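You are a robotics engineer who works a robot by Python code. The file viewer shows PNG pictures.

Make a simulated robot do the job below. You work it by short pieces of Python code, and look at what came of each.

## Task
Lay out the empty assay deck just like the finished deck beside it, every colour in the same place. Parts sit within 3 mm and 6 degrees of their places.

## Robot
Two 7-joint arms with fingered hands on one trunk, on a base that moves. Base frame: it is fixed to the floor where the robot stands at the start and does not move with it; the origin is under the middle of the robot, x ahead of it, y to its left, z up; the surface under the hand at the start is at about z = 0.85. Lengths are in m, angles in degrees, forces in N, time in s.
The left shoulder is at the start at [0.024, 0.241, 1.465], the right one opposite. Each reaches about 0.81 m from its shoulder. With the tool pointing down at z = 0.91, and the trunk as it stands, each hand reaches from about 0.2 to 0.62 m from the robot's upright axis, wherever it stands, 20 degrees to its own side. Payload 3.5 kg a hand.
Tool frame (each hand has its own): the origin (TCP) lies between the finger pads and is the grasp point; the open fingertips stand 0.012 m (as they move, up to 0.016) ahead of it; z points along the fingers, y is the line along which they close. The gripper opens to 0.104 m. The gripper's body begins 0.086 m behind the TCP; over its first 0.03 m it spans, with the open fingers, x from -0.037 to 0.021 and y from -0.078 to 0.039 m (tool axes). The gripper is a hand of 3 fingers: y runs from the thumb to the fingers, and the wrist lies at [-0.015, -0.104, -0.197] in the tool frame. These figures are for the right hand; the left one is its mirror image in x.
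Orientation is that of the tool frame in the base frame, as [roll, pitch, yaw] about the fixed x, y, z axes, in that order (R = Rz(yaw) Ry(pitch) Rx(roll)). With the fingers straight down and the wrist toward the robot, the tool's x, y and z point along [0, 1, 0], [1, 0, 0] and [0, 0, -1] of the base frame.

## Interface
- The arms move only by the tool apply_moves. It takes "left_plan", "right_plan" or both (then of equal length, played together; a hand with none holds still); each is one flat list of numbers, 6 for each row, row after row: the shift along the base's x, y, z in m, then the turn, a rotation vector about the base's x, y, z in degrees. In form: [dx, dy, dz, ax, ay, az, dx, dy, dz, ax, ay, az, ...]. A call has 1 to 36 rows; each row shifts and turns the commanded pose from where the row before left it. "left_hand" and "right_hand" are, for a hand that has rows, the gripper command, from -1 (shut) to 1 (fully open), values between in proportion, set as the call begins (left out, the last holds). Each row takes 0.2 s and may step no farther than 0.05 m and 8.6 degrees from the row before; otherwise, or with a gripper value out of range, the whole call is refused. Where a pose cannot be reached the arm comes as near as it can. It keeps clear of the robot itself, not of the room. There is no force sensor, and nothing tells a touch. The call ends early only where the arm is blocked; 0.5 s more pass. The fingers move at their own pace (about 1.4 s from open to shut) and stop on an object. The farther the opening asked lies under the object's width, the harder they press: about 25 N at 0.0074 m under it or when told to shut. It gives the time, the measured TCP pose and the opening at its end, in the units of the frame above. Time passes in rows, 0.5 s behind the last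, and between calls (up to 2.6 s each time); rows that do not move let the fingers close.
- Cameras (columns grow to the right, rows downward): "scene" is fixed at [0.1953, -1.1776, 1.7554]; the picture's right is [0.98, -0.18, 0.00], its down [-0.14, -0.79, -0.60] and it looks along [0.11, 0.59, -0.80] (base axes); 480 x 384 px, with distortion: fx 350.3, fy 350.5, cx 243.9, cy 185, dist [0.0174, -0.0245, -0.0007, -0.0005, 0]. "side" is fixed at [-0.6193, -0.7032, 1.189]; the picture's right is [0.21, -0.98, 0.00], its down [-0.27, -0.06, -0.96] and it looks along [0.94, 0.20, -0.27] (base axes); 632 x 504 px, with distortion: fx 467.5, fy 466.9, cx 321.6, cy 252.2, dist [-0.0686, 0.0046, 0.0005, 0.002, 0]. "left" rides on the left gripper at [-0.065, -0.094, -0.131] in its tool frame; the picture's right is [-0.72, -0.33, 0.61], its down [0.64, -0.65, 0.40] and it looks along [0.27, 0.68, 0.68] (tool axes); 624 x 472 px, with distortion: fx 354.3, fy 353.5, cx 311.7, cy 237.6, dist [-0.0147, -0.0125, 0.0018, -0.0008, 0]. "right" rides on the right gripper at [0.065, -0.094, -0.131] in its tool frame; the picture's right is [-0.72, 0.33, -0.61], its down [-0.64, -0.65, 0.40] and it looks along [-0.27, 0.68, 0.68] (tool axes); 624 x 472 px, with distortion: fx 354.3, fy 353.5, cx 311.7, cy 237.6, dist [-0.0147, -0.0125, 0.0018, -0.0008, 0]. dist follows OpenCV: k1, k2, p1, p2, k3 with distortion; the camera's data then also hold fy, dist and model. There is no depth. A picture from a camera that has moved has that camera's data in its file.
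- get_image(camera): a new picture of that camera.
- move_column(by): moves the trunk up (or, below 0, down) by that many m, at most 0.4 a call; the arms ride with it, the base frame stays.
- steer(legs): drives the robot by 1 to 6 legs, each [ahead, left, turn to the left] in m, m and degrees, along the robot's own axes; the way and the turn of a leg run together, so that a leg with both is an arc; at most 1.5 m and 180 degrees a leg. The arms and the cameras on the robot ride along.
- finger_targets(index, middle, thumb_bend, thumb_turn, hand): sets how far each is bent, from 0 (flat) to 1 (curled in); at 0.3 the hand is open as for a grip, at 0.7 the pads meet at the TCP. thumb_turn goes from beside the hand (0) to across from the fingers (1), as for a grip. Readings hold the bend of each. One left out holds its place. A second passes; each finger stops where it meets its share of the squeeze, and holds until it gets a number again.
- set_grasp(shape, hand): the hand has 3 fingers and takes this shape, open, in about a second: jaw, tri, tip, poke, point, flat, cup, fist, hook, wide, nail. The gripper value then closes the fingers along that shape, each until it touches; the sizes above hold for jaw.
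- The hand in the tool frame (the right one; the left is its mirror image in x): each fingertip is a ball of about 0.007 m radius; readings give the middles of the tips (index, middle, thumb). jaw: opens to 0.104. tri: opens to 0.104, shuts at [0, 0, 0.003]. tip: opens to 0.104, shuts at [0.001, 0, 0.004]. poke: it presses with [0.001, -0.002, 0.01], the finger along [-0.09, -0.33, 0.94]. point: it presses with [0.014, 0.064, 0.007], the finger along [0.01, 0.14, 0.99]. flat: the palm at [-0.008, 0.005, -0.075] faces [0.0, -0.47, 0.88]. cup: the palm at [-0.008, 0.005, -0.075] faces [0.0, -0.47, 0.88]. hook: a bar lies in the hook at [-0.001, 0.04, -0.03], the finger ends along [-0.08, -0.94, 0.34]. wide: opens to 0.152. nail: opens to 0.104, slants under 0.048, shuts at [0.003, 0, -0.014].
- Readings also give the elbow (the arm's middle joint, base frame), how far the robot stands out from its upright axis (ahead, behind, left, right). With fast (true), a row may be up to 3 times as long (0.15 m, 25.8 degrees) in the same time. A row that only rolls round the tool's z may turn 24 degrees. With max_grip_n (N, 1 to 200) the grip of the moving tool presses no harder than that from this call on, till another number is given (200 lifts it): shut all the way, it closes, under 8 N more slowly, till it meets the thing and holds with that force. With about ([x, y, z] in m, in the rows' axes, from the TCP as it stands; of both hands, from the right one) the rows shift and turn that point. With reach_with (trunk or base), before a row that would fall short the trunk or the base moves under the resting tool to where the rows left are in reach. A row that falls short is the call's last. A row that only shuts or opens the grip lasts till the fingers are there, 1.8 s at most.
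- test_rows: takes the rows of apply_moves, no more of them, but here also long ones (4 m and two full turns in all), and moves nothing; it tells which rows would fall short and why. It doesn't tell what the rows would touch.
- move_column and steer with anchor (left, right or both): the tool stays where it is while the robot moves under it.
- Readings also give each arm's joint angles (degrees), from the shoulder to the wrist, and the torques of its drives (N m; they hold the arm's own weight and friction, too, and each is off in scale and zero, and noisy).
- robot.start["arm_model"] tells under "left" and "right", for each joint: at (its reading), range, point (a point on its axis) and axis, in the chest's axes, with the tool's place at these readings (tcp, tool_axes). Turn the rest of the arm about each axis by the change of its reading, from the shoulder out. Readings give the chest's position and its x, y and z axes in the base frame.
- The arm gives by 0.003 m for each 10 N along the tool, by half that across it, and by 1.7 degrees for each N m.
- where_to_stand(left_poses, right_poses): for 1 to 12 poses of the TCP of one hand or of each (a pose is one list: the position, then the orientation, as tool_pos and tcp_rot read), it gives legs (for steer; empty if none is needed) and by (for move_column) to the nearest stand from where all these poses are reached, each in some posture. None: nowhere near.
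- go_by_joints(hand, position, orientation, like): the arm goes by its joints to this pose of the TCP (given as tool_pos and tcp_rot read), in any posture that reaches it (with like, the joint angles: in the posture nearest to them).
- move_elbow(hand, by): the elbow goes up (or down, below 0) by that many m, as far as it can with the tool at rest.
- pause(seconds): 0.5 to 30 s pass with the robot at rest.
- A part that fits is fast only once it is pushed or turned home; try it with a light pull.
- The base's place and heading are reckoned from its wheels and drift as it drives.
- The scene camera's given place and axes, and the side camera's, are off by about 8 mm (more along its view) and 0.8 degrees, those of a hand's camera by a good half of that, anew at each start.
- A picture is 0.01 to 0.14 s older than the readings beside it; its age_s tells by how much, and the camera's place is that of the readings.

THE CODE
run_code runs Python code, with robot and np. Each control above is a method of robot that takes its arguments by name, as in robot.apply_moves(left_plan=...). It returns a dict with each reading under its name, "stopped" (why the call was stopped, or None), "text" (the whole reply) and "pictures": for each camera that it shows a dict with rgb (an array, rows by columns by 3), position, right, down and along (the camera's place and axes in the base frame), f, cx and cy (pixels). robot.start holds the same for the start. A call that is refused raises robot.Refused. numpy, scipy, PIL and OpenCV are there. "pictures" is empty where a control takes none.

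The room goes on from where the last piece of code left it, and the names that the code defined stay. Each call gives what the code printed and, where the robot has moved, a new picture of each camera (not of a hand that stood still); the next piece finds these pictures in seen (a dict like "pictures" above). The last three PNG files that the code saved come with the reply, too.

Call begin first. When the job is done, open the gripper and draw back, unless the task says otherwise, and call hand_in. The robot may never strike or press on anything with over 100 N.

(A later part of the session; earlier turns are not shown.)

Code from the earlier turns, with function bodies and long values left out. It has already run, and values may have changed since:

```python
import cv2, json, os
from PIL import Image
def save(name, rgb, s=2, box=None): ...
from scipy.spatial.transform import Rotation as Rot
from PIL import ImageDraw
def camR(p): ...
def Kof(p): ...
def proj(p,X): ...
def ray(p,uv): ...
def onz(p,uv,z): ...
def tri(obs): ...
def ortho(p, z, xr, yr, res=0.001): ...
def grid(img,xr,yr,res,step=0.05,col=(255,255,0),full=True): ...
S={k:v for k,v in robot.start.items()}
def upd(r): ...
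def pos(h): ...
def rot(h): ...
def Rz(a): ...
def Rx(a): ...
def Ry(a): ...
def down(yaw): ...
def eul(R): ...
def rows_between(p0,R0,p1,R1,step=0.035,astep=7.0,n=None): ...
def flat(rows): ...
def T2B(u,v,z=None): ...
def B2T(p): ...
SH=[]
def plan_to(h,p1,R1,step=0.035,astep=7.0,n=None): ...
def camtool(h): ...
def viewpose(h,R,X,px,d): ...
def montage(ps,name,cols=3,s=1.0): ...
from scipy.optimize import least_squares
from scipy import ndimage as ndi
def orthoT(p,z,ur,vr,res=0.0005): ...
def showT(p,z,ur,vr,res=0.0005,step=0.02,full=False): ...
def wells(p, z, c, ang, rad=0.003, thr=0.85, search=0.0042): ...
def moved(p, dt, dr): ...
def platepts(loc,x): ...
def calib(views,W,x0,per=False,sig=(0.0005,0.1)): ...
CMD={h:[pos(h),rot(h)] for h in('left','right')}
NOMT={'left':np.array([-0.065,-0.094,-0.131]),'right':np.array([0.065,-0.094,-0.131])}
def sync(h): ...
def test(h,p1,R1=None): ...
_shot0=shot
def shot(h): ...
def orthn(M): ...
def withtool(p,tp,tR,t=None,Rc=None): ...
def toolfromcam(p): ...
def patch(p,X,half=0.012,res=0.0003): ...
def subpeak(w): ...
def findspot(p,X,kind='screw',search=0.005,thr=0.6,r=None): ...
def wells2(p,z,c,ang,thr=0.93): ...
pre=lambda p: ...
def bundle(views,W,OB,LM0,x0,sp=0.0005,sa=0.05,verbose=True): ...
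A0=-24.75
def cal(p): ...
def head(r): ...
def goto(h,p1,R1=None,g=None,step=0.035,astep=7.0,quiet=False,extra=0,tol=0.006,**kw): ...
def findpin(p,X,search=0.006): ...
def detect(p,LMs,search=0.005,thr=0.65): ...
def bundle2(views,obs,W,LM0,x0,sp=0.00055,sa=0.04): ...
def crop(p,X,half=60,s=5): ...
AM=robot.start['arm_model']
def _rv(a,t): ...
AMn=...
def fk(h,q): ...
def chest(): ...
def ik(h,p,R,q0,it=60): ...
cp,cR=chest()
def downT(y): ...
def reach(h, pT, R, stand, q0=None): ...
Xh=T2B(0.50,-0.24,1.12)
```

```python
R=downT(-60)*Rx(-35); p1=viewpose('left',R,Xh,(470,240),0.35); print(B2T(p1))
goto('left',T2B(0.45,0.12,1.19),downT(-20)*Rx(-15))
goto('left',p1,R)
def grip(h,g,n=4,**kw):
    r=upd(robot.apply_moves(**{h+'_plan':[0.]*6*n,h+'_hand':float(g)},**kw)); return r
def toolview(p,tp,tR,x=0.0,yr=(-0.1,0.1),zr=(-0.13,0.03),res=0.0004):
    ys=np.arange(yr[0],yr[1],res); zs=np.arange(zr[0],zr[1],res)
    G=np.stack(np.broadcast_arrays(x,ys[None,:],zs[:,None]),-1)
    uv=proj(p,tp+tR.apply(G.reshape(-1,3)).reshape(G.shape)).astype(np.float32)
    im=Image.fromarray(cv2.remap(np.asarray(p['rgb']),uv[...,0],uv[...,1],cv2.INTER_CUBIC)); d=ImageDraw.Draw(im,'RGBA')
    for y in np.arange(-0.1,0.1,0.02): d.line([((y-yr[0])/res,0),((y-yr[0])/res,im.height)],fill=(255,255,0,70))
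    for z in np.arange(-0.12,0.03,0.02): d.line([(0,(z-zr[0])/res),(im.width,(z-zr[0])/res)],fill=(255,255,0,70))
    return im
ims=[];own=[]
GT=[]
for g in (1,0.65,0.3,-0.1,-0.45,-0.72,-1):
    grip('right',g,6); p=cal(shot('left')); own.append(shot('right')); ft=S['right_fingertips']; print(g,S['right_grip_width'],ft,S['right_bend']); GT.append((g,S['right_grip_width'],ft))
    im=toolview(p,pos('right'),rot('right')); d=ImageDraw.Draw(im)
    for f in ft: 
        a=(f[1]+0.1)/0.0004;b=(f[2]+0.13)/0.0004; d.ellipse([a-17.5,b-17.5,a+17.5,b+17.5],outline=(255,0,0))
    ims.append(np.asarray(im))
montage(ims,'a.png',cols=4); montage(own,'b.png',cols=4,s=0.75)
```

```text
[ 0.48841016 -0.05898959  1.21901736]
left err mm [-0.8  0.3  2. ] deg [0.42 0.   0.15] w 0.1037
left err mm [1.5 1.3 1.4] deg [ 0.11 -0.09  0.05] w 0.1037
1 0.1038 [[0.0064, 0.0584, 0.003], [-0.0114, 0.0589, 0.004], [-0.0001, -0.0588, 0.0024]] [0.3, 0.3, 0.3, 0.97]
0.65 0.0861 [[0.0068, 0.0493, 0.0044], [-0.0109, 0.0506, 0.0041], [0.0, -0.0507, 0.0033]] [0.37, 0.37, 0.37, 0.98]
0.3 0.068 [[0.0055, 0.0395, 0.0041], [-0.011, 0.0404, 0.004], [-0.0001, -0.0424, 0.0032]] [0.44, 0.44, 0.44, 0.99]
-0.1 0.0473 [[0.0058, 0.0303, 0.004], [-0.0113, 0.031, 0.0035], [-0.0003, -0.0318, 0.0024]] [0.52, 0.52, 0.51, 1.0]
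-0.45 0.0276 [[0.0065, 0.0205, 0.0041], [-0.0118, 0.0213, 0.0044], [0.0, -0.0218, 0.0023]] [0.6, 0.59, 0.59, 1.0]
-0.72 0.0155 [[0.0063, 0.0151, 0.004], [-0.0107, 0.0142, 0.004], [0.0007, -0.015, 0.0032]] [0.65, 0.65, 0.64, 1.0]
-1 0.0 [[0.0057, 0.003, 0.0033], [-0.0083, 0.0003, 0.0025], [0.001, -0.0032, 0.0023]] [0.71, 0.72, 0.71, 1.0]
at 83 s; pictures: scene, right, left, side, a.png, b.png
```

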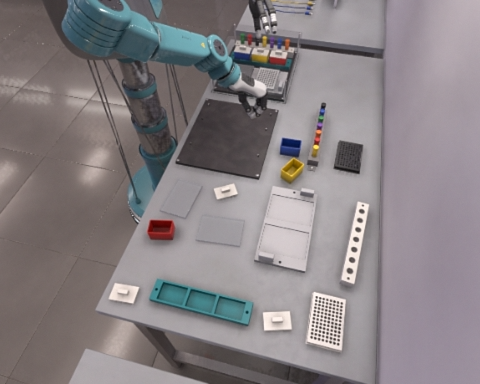

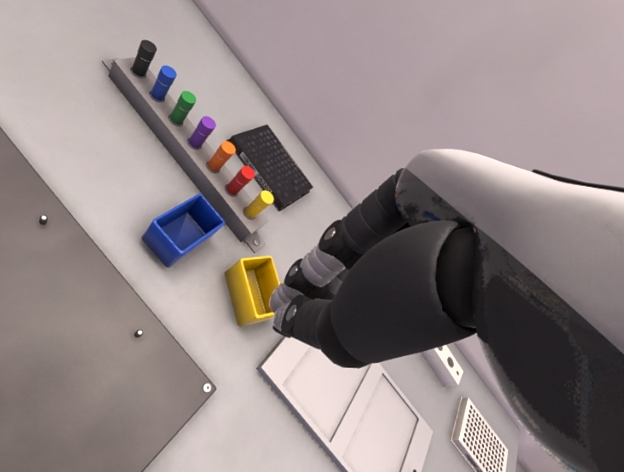

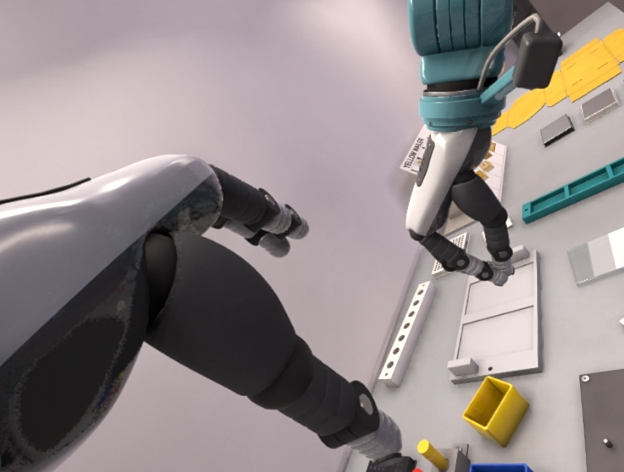

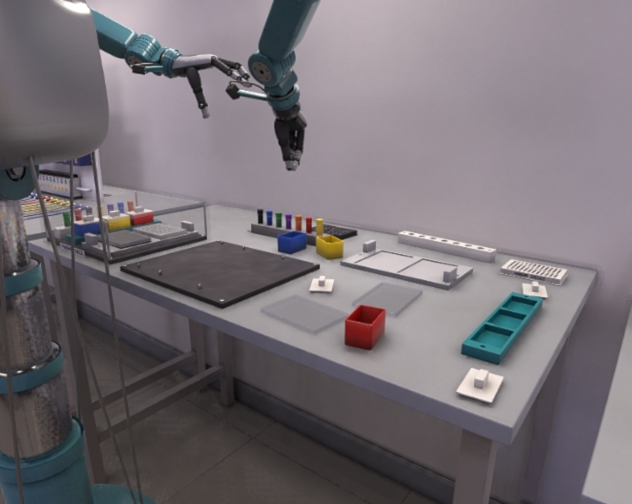

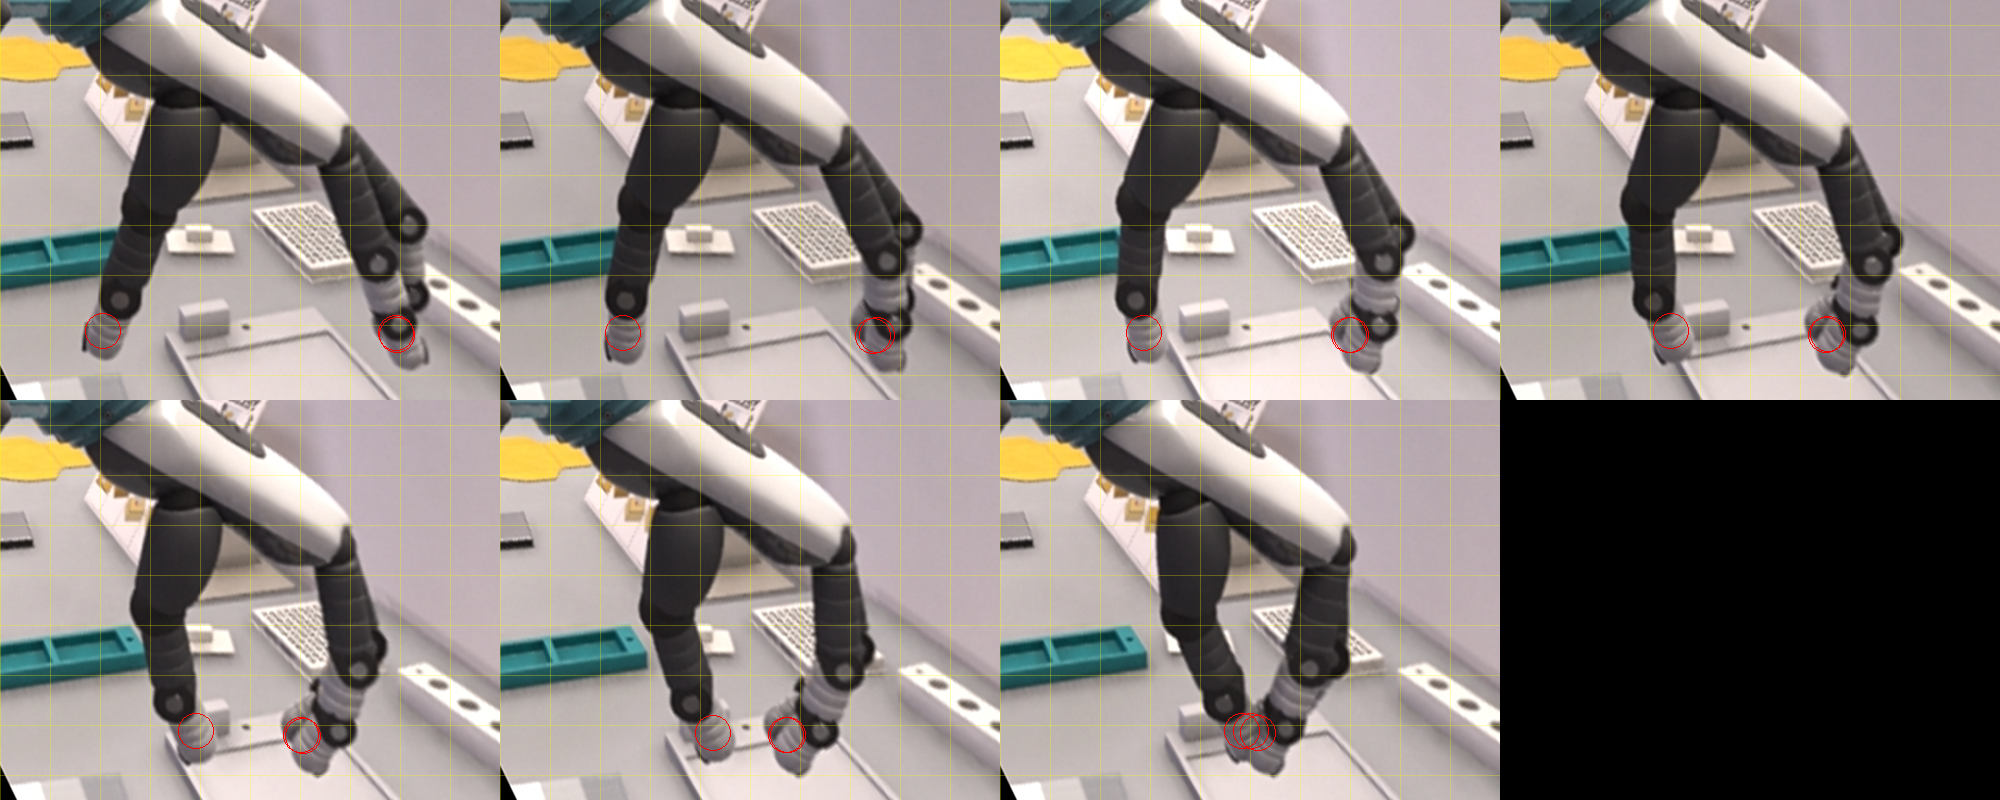

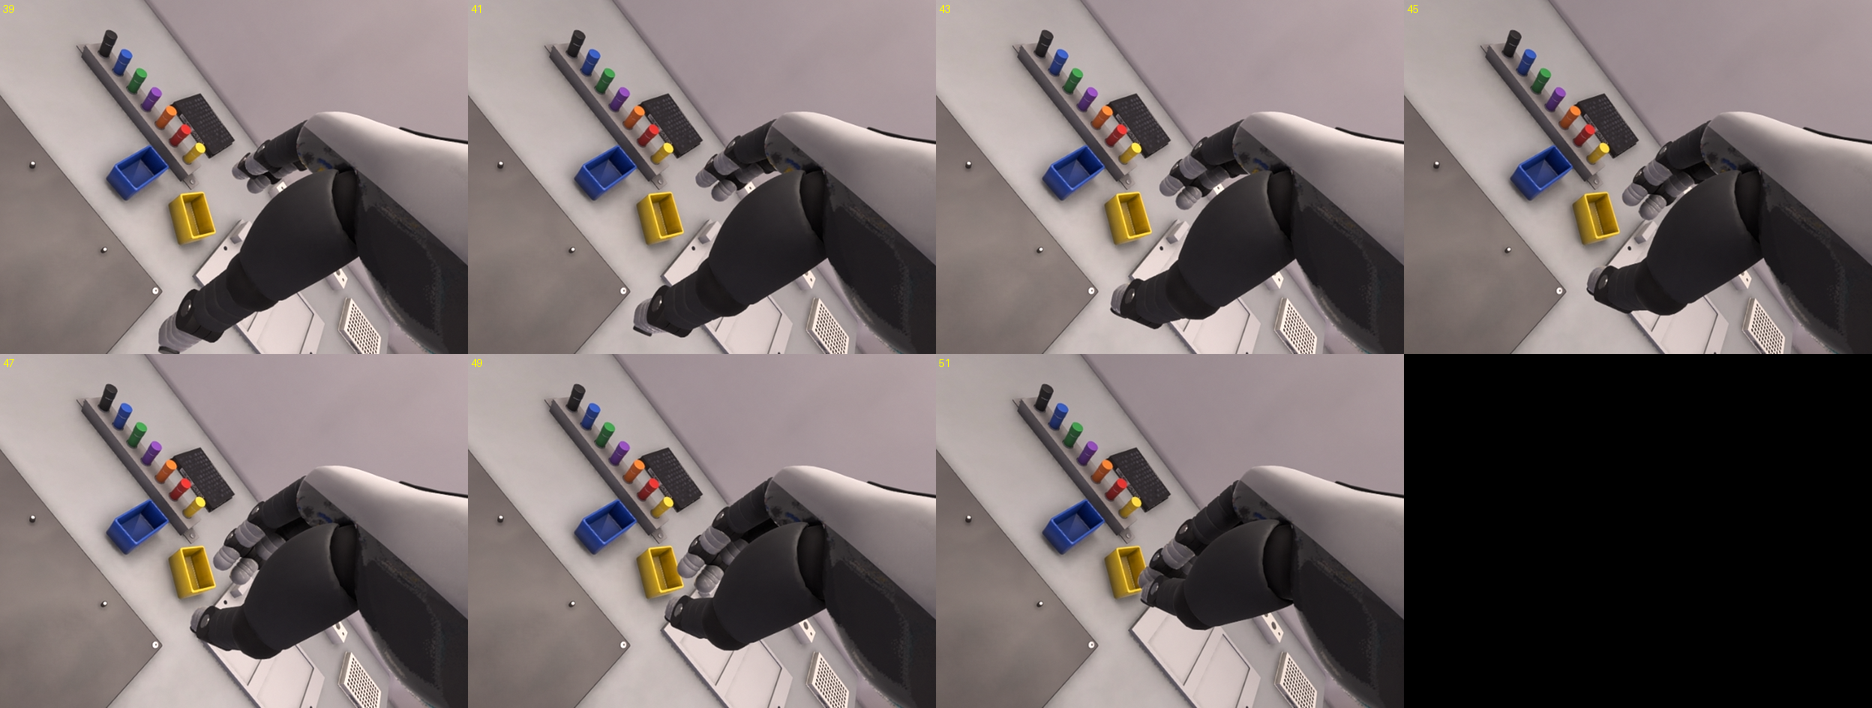

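```python
grip('right',1,7)
def shot(h):
    p=_shot0(h)
    if h in CMD: p['cp'],p['cR']=CMD[h][0].copy(),CMD[h][1]; p['tips']=np.array(S[h+'_fingertips'])
    return p
def handmask(p):
    if p['cam'] not in CMD: return np.zeros(p['rgb'].shape[:2],np.uint8)
    if 'mask' in p: return p['mask']
    h=p['cam']; m=np.zeros((472,624),np.uint8)
    tips=np.array(p.get('tips',robot.start[h+'_fingertips']))+[0,0,0.002]
    q=cal(withtool(dict(p,fixed=False),np.zeros(3),Rot.identity())); uv=proj(q,tips)
    mir=(lambda a:np.array(a,float)) if h=='right' else (lambda a:np.array([620-a[0],a[1]-1.]))
    def cap(a,ra,b,rb):
        for t in np.linspace(0,1,25):
            c=(1-t)*a+t*b; cv2.circle(m,(int(c[0]),int(c[1])),int((1-t)*ra+t*rb),255,-1)
    cap(uv[2],27,0.5*(uv[2]+mir((420,290)))+[0,8],52); cap(0.5*(uv[2]+mir((420,290)))+[0,8],52,mir((415,290)),72)
    for i in(0,1): cap(uv[i],18,mir((415,195)),36)
    cv2.fillPoly(m,[np.array([mir(a) for a in [(392,185),(415,145),(480,148),(550,166),(630,182),(630,475),(565,475),(520,425),(470,340)]]).astype(np.int32)],255)
    p['mask']=m; return m
class Mdl:
    def __init__(s): s.P=[];s.T=[];s.N=[];s.solids=[];s.tag=[]
    def seg(s,a,b,n1=None,n2=None,n=8,tag=''):
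        a=np.array(a,float);b=np.array(b,float); t=(np.arange(n)+0.5)/n*0.86+0.07
        s.P.append(a+t[:,None]*(b-a)); s.T.append(np.tile((b-a)/np.linalg.norm(b-a),(n,1)))
        n1=[0,0,1] if n1 is None else n1; n2=n1 if n2 is None else n2
        s.N.append(np.tile(np.r_[n1,n2],(n,1))); s.tag+=[tag]*n
    def rect(s,c,sx,sy,z,side=None,n=None,tag='',dens=0.008):
        # side None: seen from above; 'top': top edge of a solid; 'bot': bottom edge (needs its side face); 'in': floor edge of a pocket
        x0,x1,y0,y1=c[0]-sx/2,c[0]+sx/2,c[1]-sy/2,c[1]+sy/2
        nx,ny=n if n is not None else (8,8)
        for a,b,nn,k in(((x0,y0),(x1,y0),(0,-1,0),nx),((x0,y1),(x1,y1),(0,1,0),nx),((x0,y0),(x0,y1),(-1,0,0),ny),((x1,y0),(x1,y1),(1,0,0),ny)):
            nn=np.array(nn); n1={None:(0,0,1),'top':(0,0,1),'bot':nn,'in':-nn}[side]
            s.seg(a+(z,),b+(z,),n1,nn if side=='top' else n1,k,tag)
    def box(s,c,sx,sy,z0,z1,n=(8,8),bot=True,vert=0,tag='',solid=True):
        s.rect(c,sx,sy,z1,'top',n,tag+'t')
        if bot: s.rect(c,sx,sy,z0,'bot',n,tag+'b')
        if vert:
            for i in(-1,1):
                for j in(-1,1): s.seg((c[0]+i*sx/2,c[1]+j*sy/2,z0),(c[0]+i*sx/2,c[1]+j*sy/2,z1),(i,0,0),(0,j,0),vert,tag+'v')
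        if solid: s.solids.append((np.array([c[0]-sx/2,c[1]-sy/2,z0]),np.array([c[0]+sx/2,c[1]+sy/2,z1])))
    def circ(s,c,r,z,n=12,tag='c'):
        a=np.arange(n)*2*np.pi/n
        s.P.append(np.c_[c[0]+r*np.cos(a),c[1]+r*np.sin(a),np.full(n,z)]); s.T.append(np.c_[-np.sin(a),np.cos(a),0*a]); s.N.append(np.tile([0,0,1,0,0,1],(n,1))); s.tag+=[tag]*n
    def done(s): s.P=np.vstack(s.P);s.T=np.vstack(s.T);s.N=np.vstack(s.N).astype(float);s.tag=np.array(s.tag); return s
def objpose(q):
    R=Rz(A0+q['a'])*Rot.from_rotvec([q.get('rx',0),q.get('ry',0),0],degrees=True)
    return T2B(q['u'],q['v'],q['z']),R
def hit(o,P,lo,hi,eps=0.0004):
    d=P-o; d[np.abs(d)<1e-9]=1e-9
    t1=(lo+eps-o)/d;t2=(hi-eps-o)/d; tn=np.minimum(t1,t2).max(1); tf=np.maximum(t1,t2).min(1)
    return (tn<tf)&(tn<0.999)&(tf>0)
def visible(p,m,t,R,occ=()):
    o=R.inv().apply(p['position']-t); d=o-m.P; d/=np.linalg.norm(d,axis=1,keepdims=True)
    v=((m.N[:,:3]*d).sum(1)>0.18)|((m.N[:,3:]*d).sum(1)>0.18)
    for lo,hi in m.solids: v&=~hit(o,m.P,lo,hi)
    W=t+R.apply(m.P)
    for f,q in occ:
        t2,R2=objpose(q); Ri=R2.inv()
        for lo,hi in f(q).solids: v&=~hit(Ri.apply(p['position']-t2),Ri.apply(W-t2),lo,hi,-0.001)
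    uv=proj(p,W); H,Wd=p['rgb'].shape[:2]
    v&=(uv[:,0]>4)&(uv[:,0]<Wd-5)&(uv[:,1]>4)&(uv[:,1]<H-5)
    ii=np.clip(uv.astype(int),0,[Wd-1,H-1]); v&=handmask(p)[ii[:,1],ii[:,0]]==0
    return v
def edges(p,uv,nrm,w,gmin=4):
    s=np.arange(-w-1,w+1.01,0.25); tg=nrm[:,::-1]*[1,-1]; img=np.asarray(p['rgb']).astype(np.float32)
    prof=0
    for k in(-1,0,1):
        G=(uv[:,None]+s[None,:,None]*nrm[:,None]+k*tg[:,None]).astype(np.float32)
        prof=prof+cv2.remap(img,G[...,0],G[...,1],cv2.INTER_CUBIC)/3
    g=np.linalg.norm(ndi.gaussian_filter1d(prof,1.5,axis=1,order=1),axis=2)*4/np.sqrt(3)
    pk=np.zeros_like(g,bool); pk[:,4:-4]=(g[:,4:-4]>=g[:,3:-5])&(g[:,4:-4]>g[:,5:-3])
    sc=np.where(pk,np.sqrt(g)*np.exp(-0.5*(s/(0.8*w))**2),0); i=np.clip(sc.argmax(1),1,len(s)-2); r=np.arange(len(i))
    a,b,c=g[r,i-1],g[r,i],g[r,i+1]; den=a-2*b+c; den[den==0]=-1
    return s[i]+0.25*0.5*(a-c)/den,(b>gmin)&(sc.max(1)>0),b
def fit(f,q,free,views,ws=(5,3,2,1.5),occ=(),sp=0.00055,gmin=4,prior=None,show=None,quiet=False,tags=None,s=4):
    q=dict(q); V=[cal(p) for p in views]; nv=len(V); e=np.zeros((nv,3)); q0=dict(q)
    for p,v in zip(views,V): v['mask']=handmask(p)
    scale=np.array([1. if k in('a','rx','ry') else 0.001 for k in free])
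    for w in ws:
        m=f(q); t,R=objpose(q); data=[]
        for k,p in enumerate(V):
            pp=dict(p,position=p['position']+e[k]); vis=visible(pp,m,t,R,occ)
            if tags is not None: vis&=tags(m.tag)
            idx=np.where(vis)[0]
            if len(idx)==0: data.append(None); continue
            W=t+R.apply(m.P[idx]); uv=proj(pp,W); tg=proj(pp,W+1e-4*R.apply(m.T[idx]))-uv; tg/=np.linalg.norm(tg,axis=1,keepdims=True)+1e-12
            nr=tg[:,::-1]*[1,-1]; d,ok,b=edges(p,uv,nr,w,gmin)
            data.append((idx[ok],(uv+d[:,None]*nr)[ok],nr[ok],np.clip(b[ok]/20,0.3,1)**0.5,len(idx)))
        def res(x,raw=False):
            qq=dict(q); qq.update({k:q[k]+x[i]*scale[i] for i,k in enumerate(free)}); mm=f(qq); tt,RR=objpose(qq); Wd=tt+RR.apply(mm.P)
            ee=x[len(free):].reshape(-1,3)*0.001; r=[]
            for k,dd in enumerate(data):
                if dd is None or len(dd[0])==0: r.append(np.zeros(0)); continue
                rr=((proj(V[k],Wd[dd[0]]-ee[k])-dd[1])*dd[2]).sum(1); r.append(rr if raw else rr*dd[3]/0.35)
            if raw: return r
            r.append((ee/sp).ravel()/3.); r+= [(ee/sp).ravel()/3.]*8
            r.append(np.array([(qq[k]-q0[k])/((prior or {}).get(k,30*scale[i])) for i,k in enumerate(free)]))
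            return np.concatenate(r)
        so=least_squares(res,np.r_[np.zeros(len(free)),e.ravel()*1000],loss='cauchy',f_scale=max(1.,w/1.5),max_nfev=15,diff_step=None)
        rr=res(so.x,True); q.update({k:q[k]+so.x[i]*scale[i] for i,k in enumerate(free)}); e=so.x[len(free):].reshape(-1,3)*0.001
    allr=np.concatenate(rr); sd=np.sqrt(np.diag(np.linalg.pinv(so.jac.T@so.jac)))
    q['_n']=len(allr); q['_in']=float(np.mean(np.abs(allr)<0.7)) if len(allr) else 0; q['_e']=e
    if not quiet: print(' '.join(f"{k}={q[k]/scale[i]:.2f}({sd[i]:.2f})" for i,k in enumerate(free)),f"| n={len(allr)}/{sum(d[4] for d in data if d)} in={q['_in']:.2f} med={np.median(np.abs(allr)):.2f} emax={np.abs(e).max()*1000:.1f}")
    if show: overlay([(f,q)],[dict(p,position=p['position']+e[k],fixed=True) for k,p in enumerate(V)],show,occ=occ,s=s)
    return q
def overlay(fq,views,name,occ=(),s=4,maxn=6,size=620):
    ims=[]
    for p0 in views[:maxn]:
        p=cal(p0); p['mask']=handmask(p0); U=[];Al=[]
        for f,q in fq:
            m=f(q); t,R=objpose(q); uv=proj(p,t+R.apply(m.P)); U.append(uv[visible(p,m,t,R,occ)]); Al.append(uv)
        U=np.vstack(U); Al=np.vstack(Al); H,W=p['rgb'].shape[:2]; Al=np.clip(Al[Al[:,0]>-5000],0,[W,H])
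        if len(Al)==0: continue
        lo=np.floor(Al.min(0)-12).astype(int); hi=np.ceil(Al.max(0)+12).astype(int); k=min(size/(hi-lo).max(),8)
        im=Image.fromarray(np.asarray(p['rgb'])).crop((*lo,*hi)); im=im.resize((int(im.width*k),int(im.height*k)),Image.BICUBIC); d=ImageDraw.Draw(im)
        for a in (U-lo+0.5)*[im.width/(hi-lo)[0],im.height/(hi-lo)[1]]: d.ellipse([a[0]-1.2,a[1]-1.2,a[0]+1.2,a[1]+1.2],fill=(255,0,255))
        d.text((3,3),str(p.get('id')),fill=(255,255,0)); ims.append(np.asarray(im))
    montage(ims,name,cols=min(3,len(ims)))
def m_deck(q):
    m=Mdl(); m.box((0,0),q['L'],q['W'],-q['H'],0,(20,20)); return m.done()
RV=[s for s in SH[:38] if s['cam']=='right']
qd=fit(m_deck,dict(u=0.3928,v=-0.1231,z=0.8615,a=0,L=0.290,W=0.338,H=0.012),['u','v','z','a','L','W','H'],[SH[i] for i in (23,24,29,31,34,36,28,30,32,4,9,12)],show='a.png')
def m_car(q):
    m=Mdl(); H=q['H']; m.box((0,0),q['L'],q['W'],0,H,(24,14))
    for s in(-1,1):
        m.box((s*q['hx'],-s*q['hy']),q['ht'],q['hl'],H,H+q['hh'],(2,6),vert=3,tag='h'); m.circ((s*0.121,0),q['r'],H,10)
        if q.get('nests',1): m.rect((s*q['nx'],0),q['nw'],q['nl'],H,None,(10,14),'n')
    return m.done()
CAR=dict(u=0.657,v=-0.444,z=0.85,a=90,L=0.262,W=0.142,H=0.012,hx=0.121,hy=0.044,ht=0.012,hl=0.04,hh=0.024,r=0.0037,nx=0.0545,nw=0.087,nl=0.129)
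CAR=fit(m_car,CAR,['u','v','z','a','L','W','H','hx','hy','ht','hl','hh','r','nx','nw','nl'],[SH[i] for i in (37,35,34,36,32,50)],show='b.png')
```

```text
u=392.72(0.21) v=-123.42(0.19) z=860.52(0.41) a=0.06(0.02) L=289.22(0.32) W=339.59(0.33) H=13.26(0.38) | n=488/489 in=0.94 med=0.09 emax=2.5
u=658.11(0.35) v=-443.95(0.28) z=848.24(0.39) a=90.02(0.02) L=261.82(0.20) W=142.23(0.13) H=11.49(0.14) hx=120.08(0.09) hy=39.16(0.10) ht=12.76(0.10) hl=40.55(0.16) hh=23.31(0.12) r=3.35(0.06) nx=55.02(0.05) nw=88.82(0.09) nl=130.63(0.15) | n=1114/1150 in=0.95 med=0.14 emax=2.4
at 86 s; pictures: scene, right, side, a.png, b.png
```

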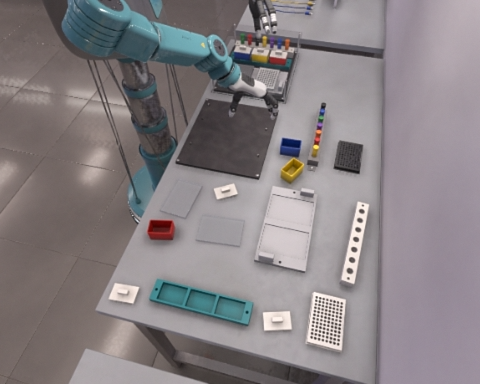

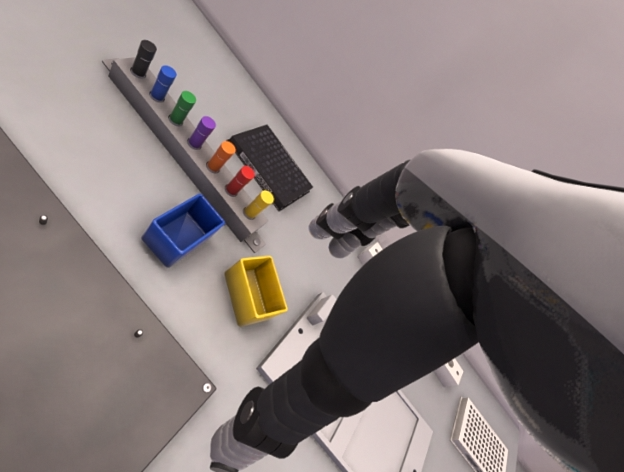

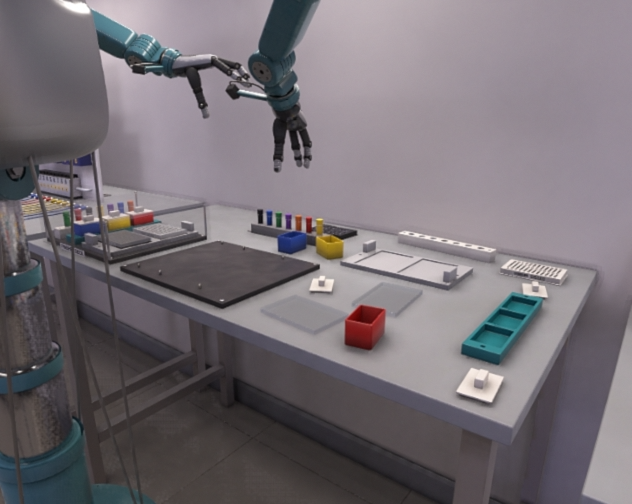

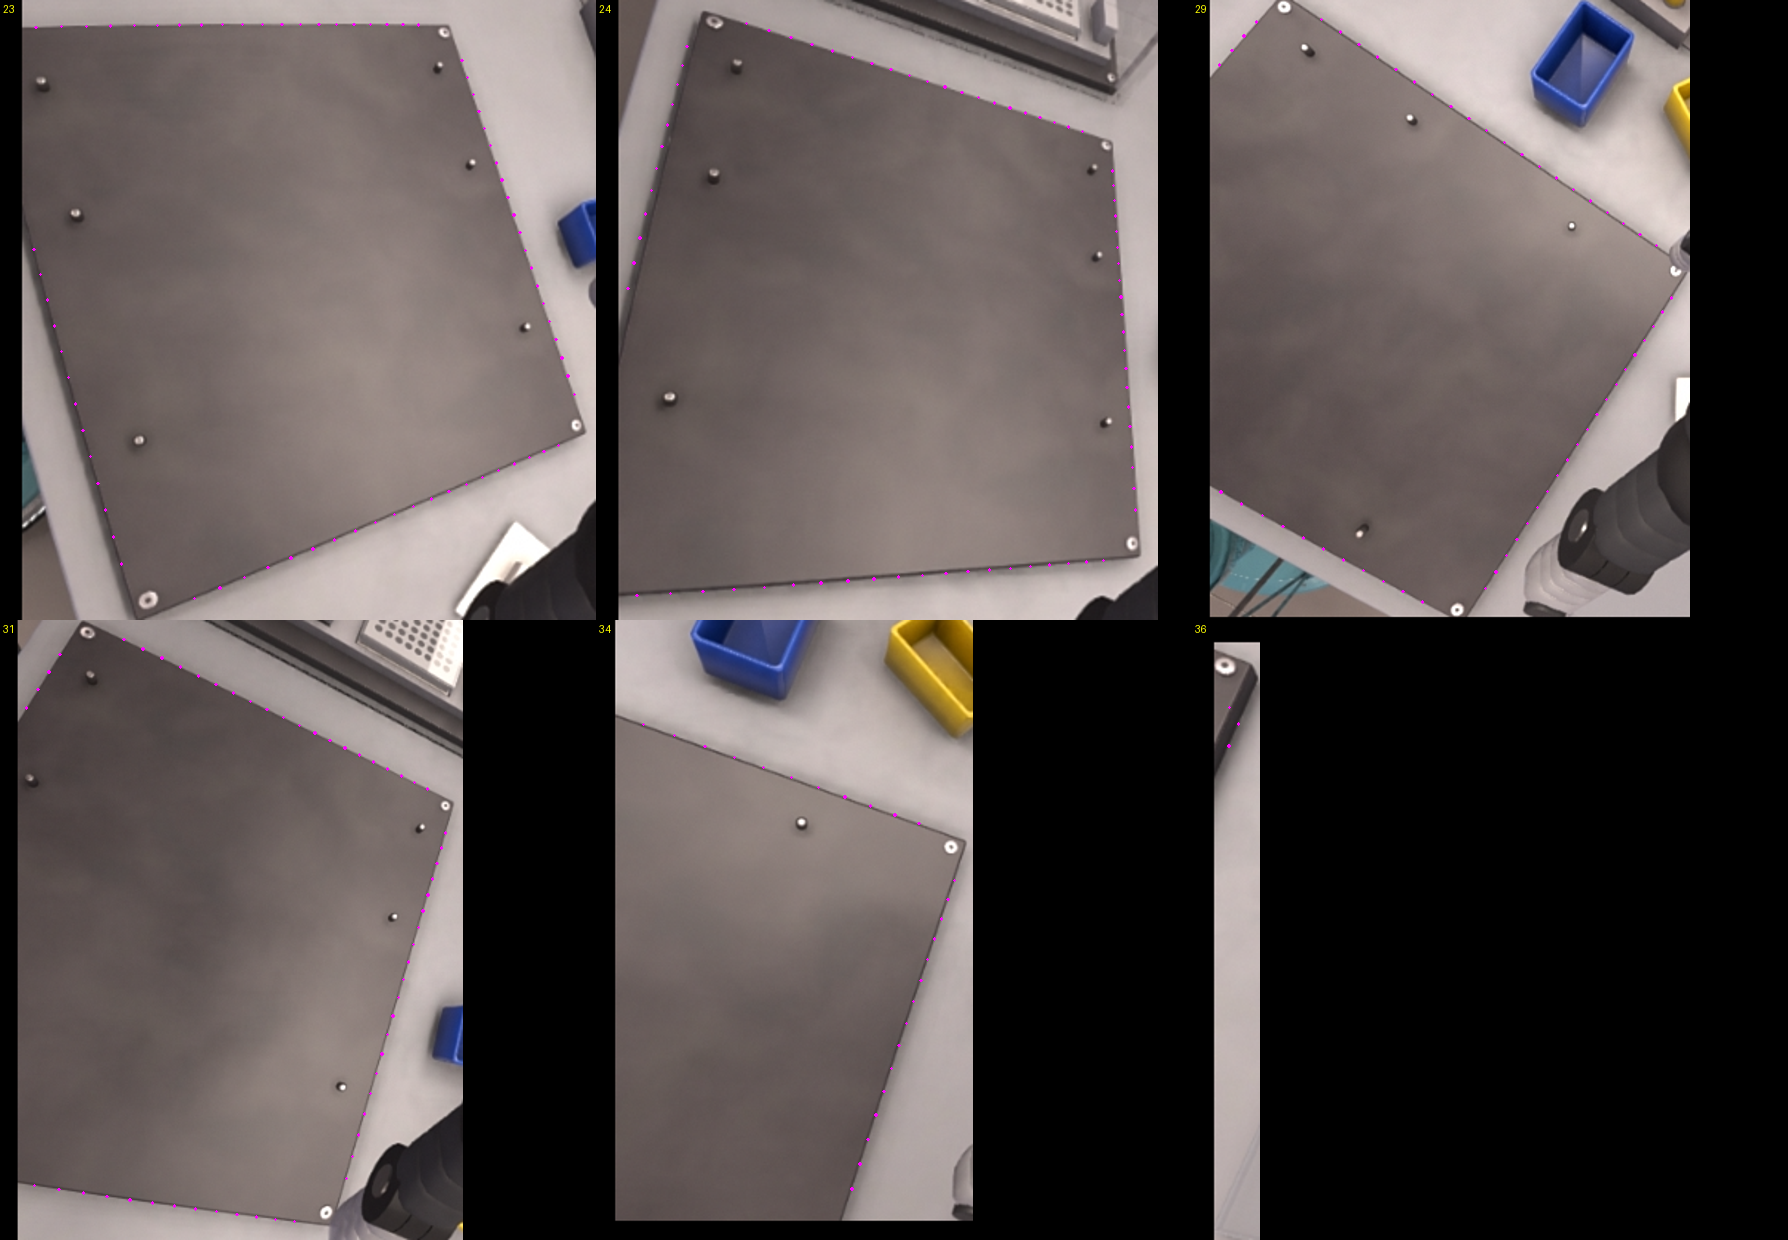

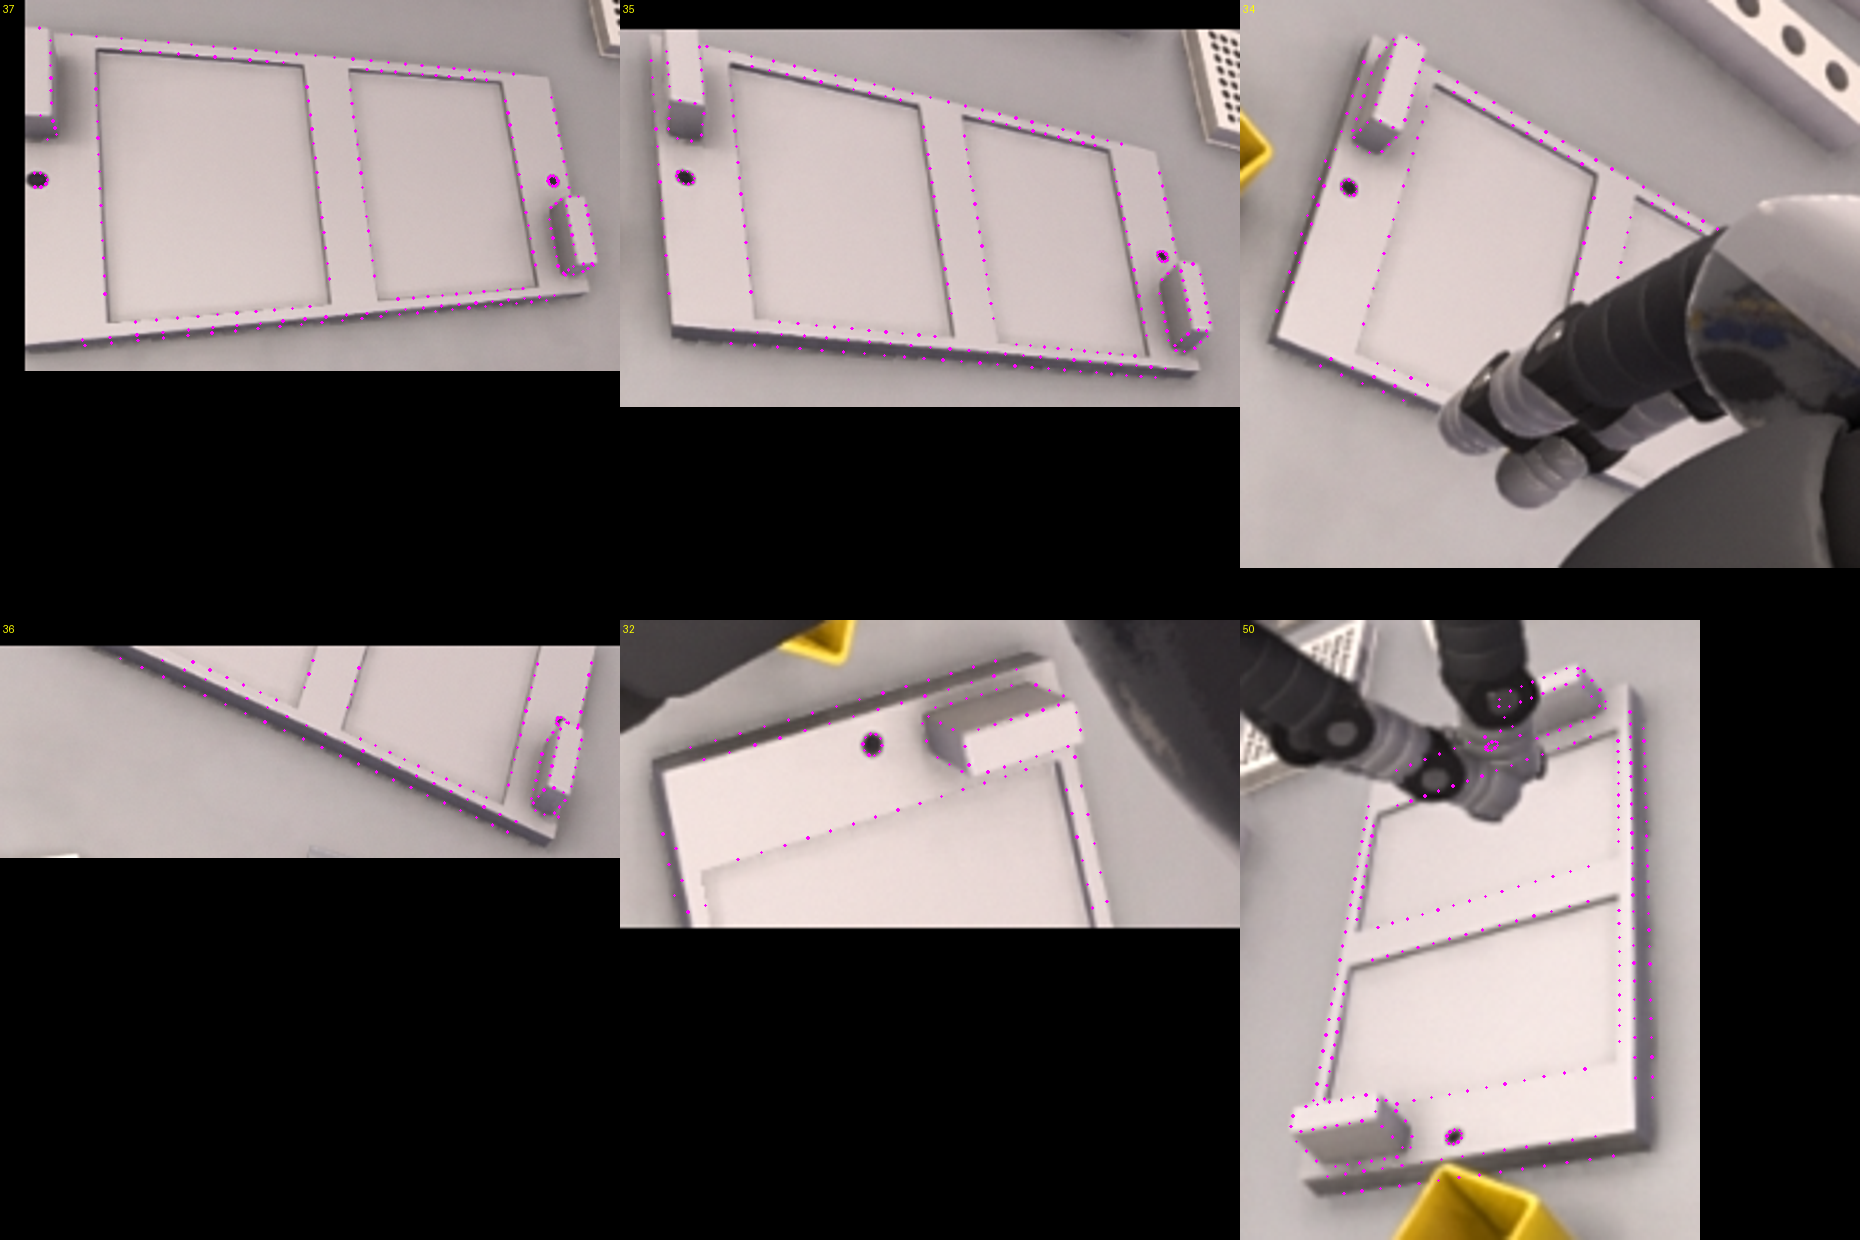

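```python
def m_teal(q):
    m=Mdl(); H=q['H']; m.box((0,0),q['L'],q['W'],0,H,(26,6),vert=2)
    for s in(-1,1): m.circ((s*0.121,0),q['r'],H,10)
    if q.get('pockets',1):
        for s in(-1,0,1): m.rect((s*q['px'],0),q['pl'],q['pw'],H,None,(7,5),'n')
    return m.done()
def m_rack(q):
    m=Mdl(); H=q['H']; m.box((0,0),q['L'],q['W'],0,H,(26,4),vert=3)
    for s in(-1,1): m.circ((s*0.121,0),q['r'],H,8)
    if q.get('holes',1):
        for s in range(-3,4): m.circ((s*q['px'],0),q['R'],H,12,'n')
    return m.done()
def m_res(q):
    m=Mdl(); m.box((0,0),q['L'],q['W'],0,q['H'],(10,7),vert=0)
    if q.get('inner',1): m.rect((0,0),q['L']-2*q['t'],q['W']-2*q['t'],q['H'],None,(8,6),'i')
    return m.done()
def m_wlid(q):
    # z = top of the flat part
    m=Mdl(); m.box((0,0),q['L'],q['W'],-q['H'],0,(10,7),bot=False); m.box((0,0),q['kl'],q['kw'],0,q['kh'],(5,2),vert=2,tag='k'); return m.done()
def m_plate(q):
    m=Mdl(); m.box((0,0),q['L'],q['W'],q['fh'],q['H'],(14,10),bot=False); m.box((0,0),q['fL'],q['fW'],0,q['fh'],(14,10),tag='f')
    if q.get('wells',1):
        for i in(-5.5,-2.5,0.5,2.5,5.5):
            for j in(-3.5,-0.5,3.5): m.circ((i*0.009,j*0.009),q['r'],q['H'],6,'w')
    return m.done()
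def m_clid(q):
    m=Mdl(); m.box((0,0),q['L'],q['W'],0,q['H'],(16,12),bot=q.get('bot',0)); return m.done()
def m_tube(q):
    # z = top
    m=Mdl(); m.circ((0,0),q['R'],0,20); return m.done()
ZT=0.849
RACK=fit(m_rack,dict(u=0.835,v=-0.447,z=ZT,a=84.5,L=0.262,W=0.030,H=0.030,r=0.0035,px=0.033,R=0.0085),['u','v','z','a','L','W','H','r','px','R'],[SH[i] for i in (37,34,29,50,24)],ws=(8,5,3,2,1.5),show='a.png')
RES={}
RES['blue']=fit(m_res,dict(u=0.605,v=-0.147,z=ZT,a=2,L=0.068,W=0.045,H=0.04,t=0.002),['u','v','z','a','L','W','H','t'],[SH[i] for i in (34,29,28,33,39,23)],ws=(8,5,3,2,1.5),show='b.png')
WL1=fit(m_wlid,dict(u=0.446,v=-0.367,z=0.856,a=32,L=0.068,W=0.045,H=0.003,kl=0.026,kw=0.01,kh=0.012),['u','v','z','a','L','W','kl','kw','kh'],[SH[i] for i in (35,36,37,34,33)],ws=(8,5,3,2,1.5),show='c.png')
```

```text
u=835.06(0.93) v=-450.34(0.56) z=846.34(0.91) a=83.84(0.04) L=258.35(0.66) W=9.43(0.16) H=33.80(0.22) r=7.83(0.30) px=32.67(0.10) R=5.26(0.07) | n=694/867 in=0.77 med=0.24 emax=0.9
u=612.68(0.78) v=-144.88(0.29) z=839.97(1.47) a=2.22(0.12) L=64.56(0.25) W=38.70(0.16) H=51.68(0.57) t=0.01(0.05) | n=394/403 in=0.89 med=0.12 emax=1.5
u=446.25(0.40) v=-366.51(0.35) z=855.02(0.81) a=31.49(0.11) L=67.79(0.18) W=43.66(0.12) kl=26.84(0.22) kw=10.74(0.11) kh=12.72(0.24) | n=239/243 in=0.97 med=0.07 emax=1.6
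at 86 s; pictures: a.png, b.png, c.png
```

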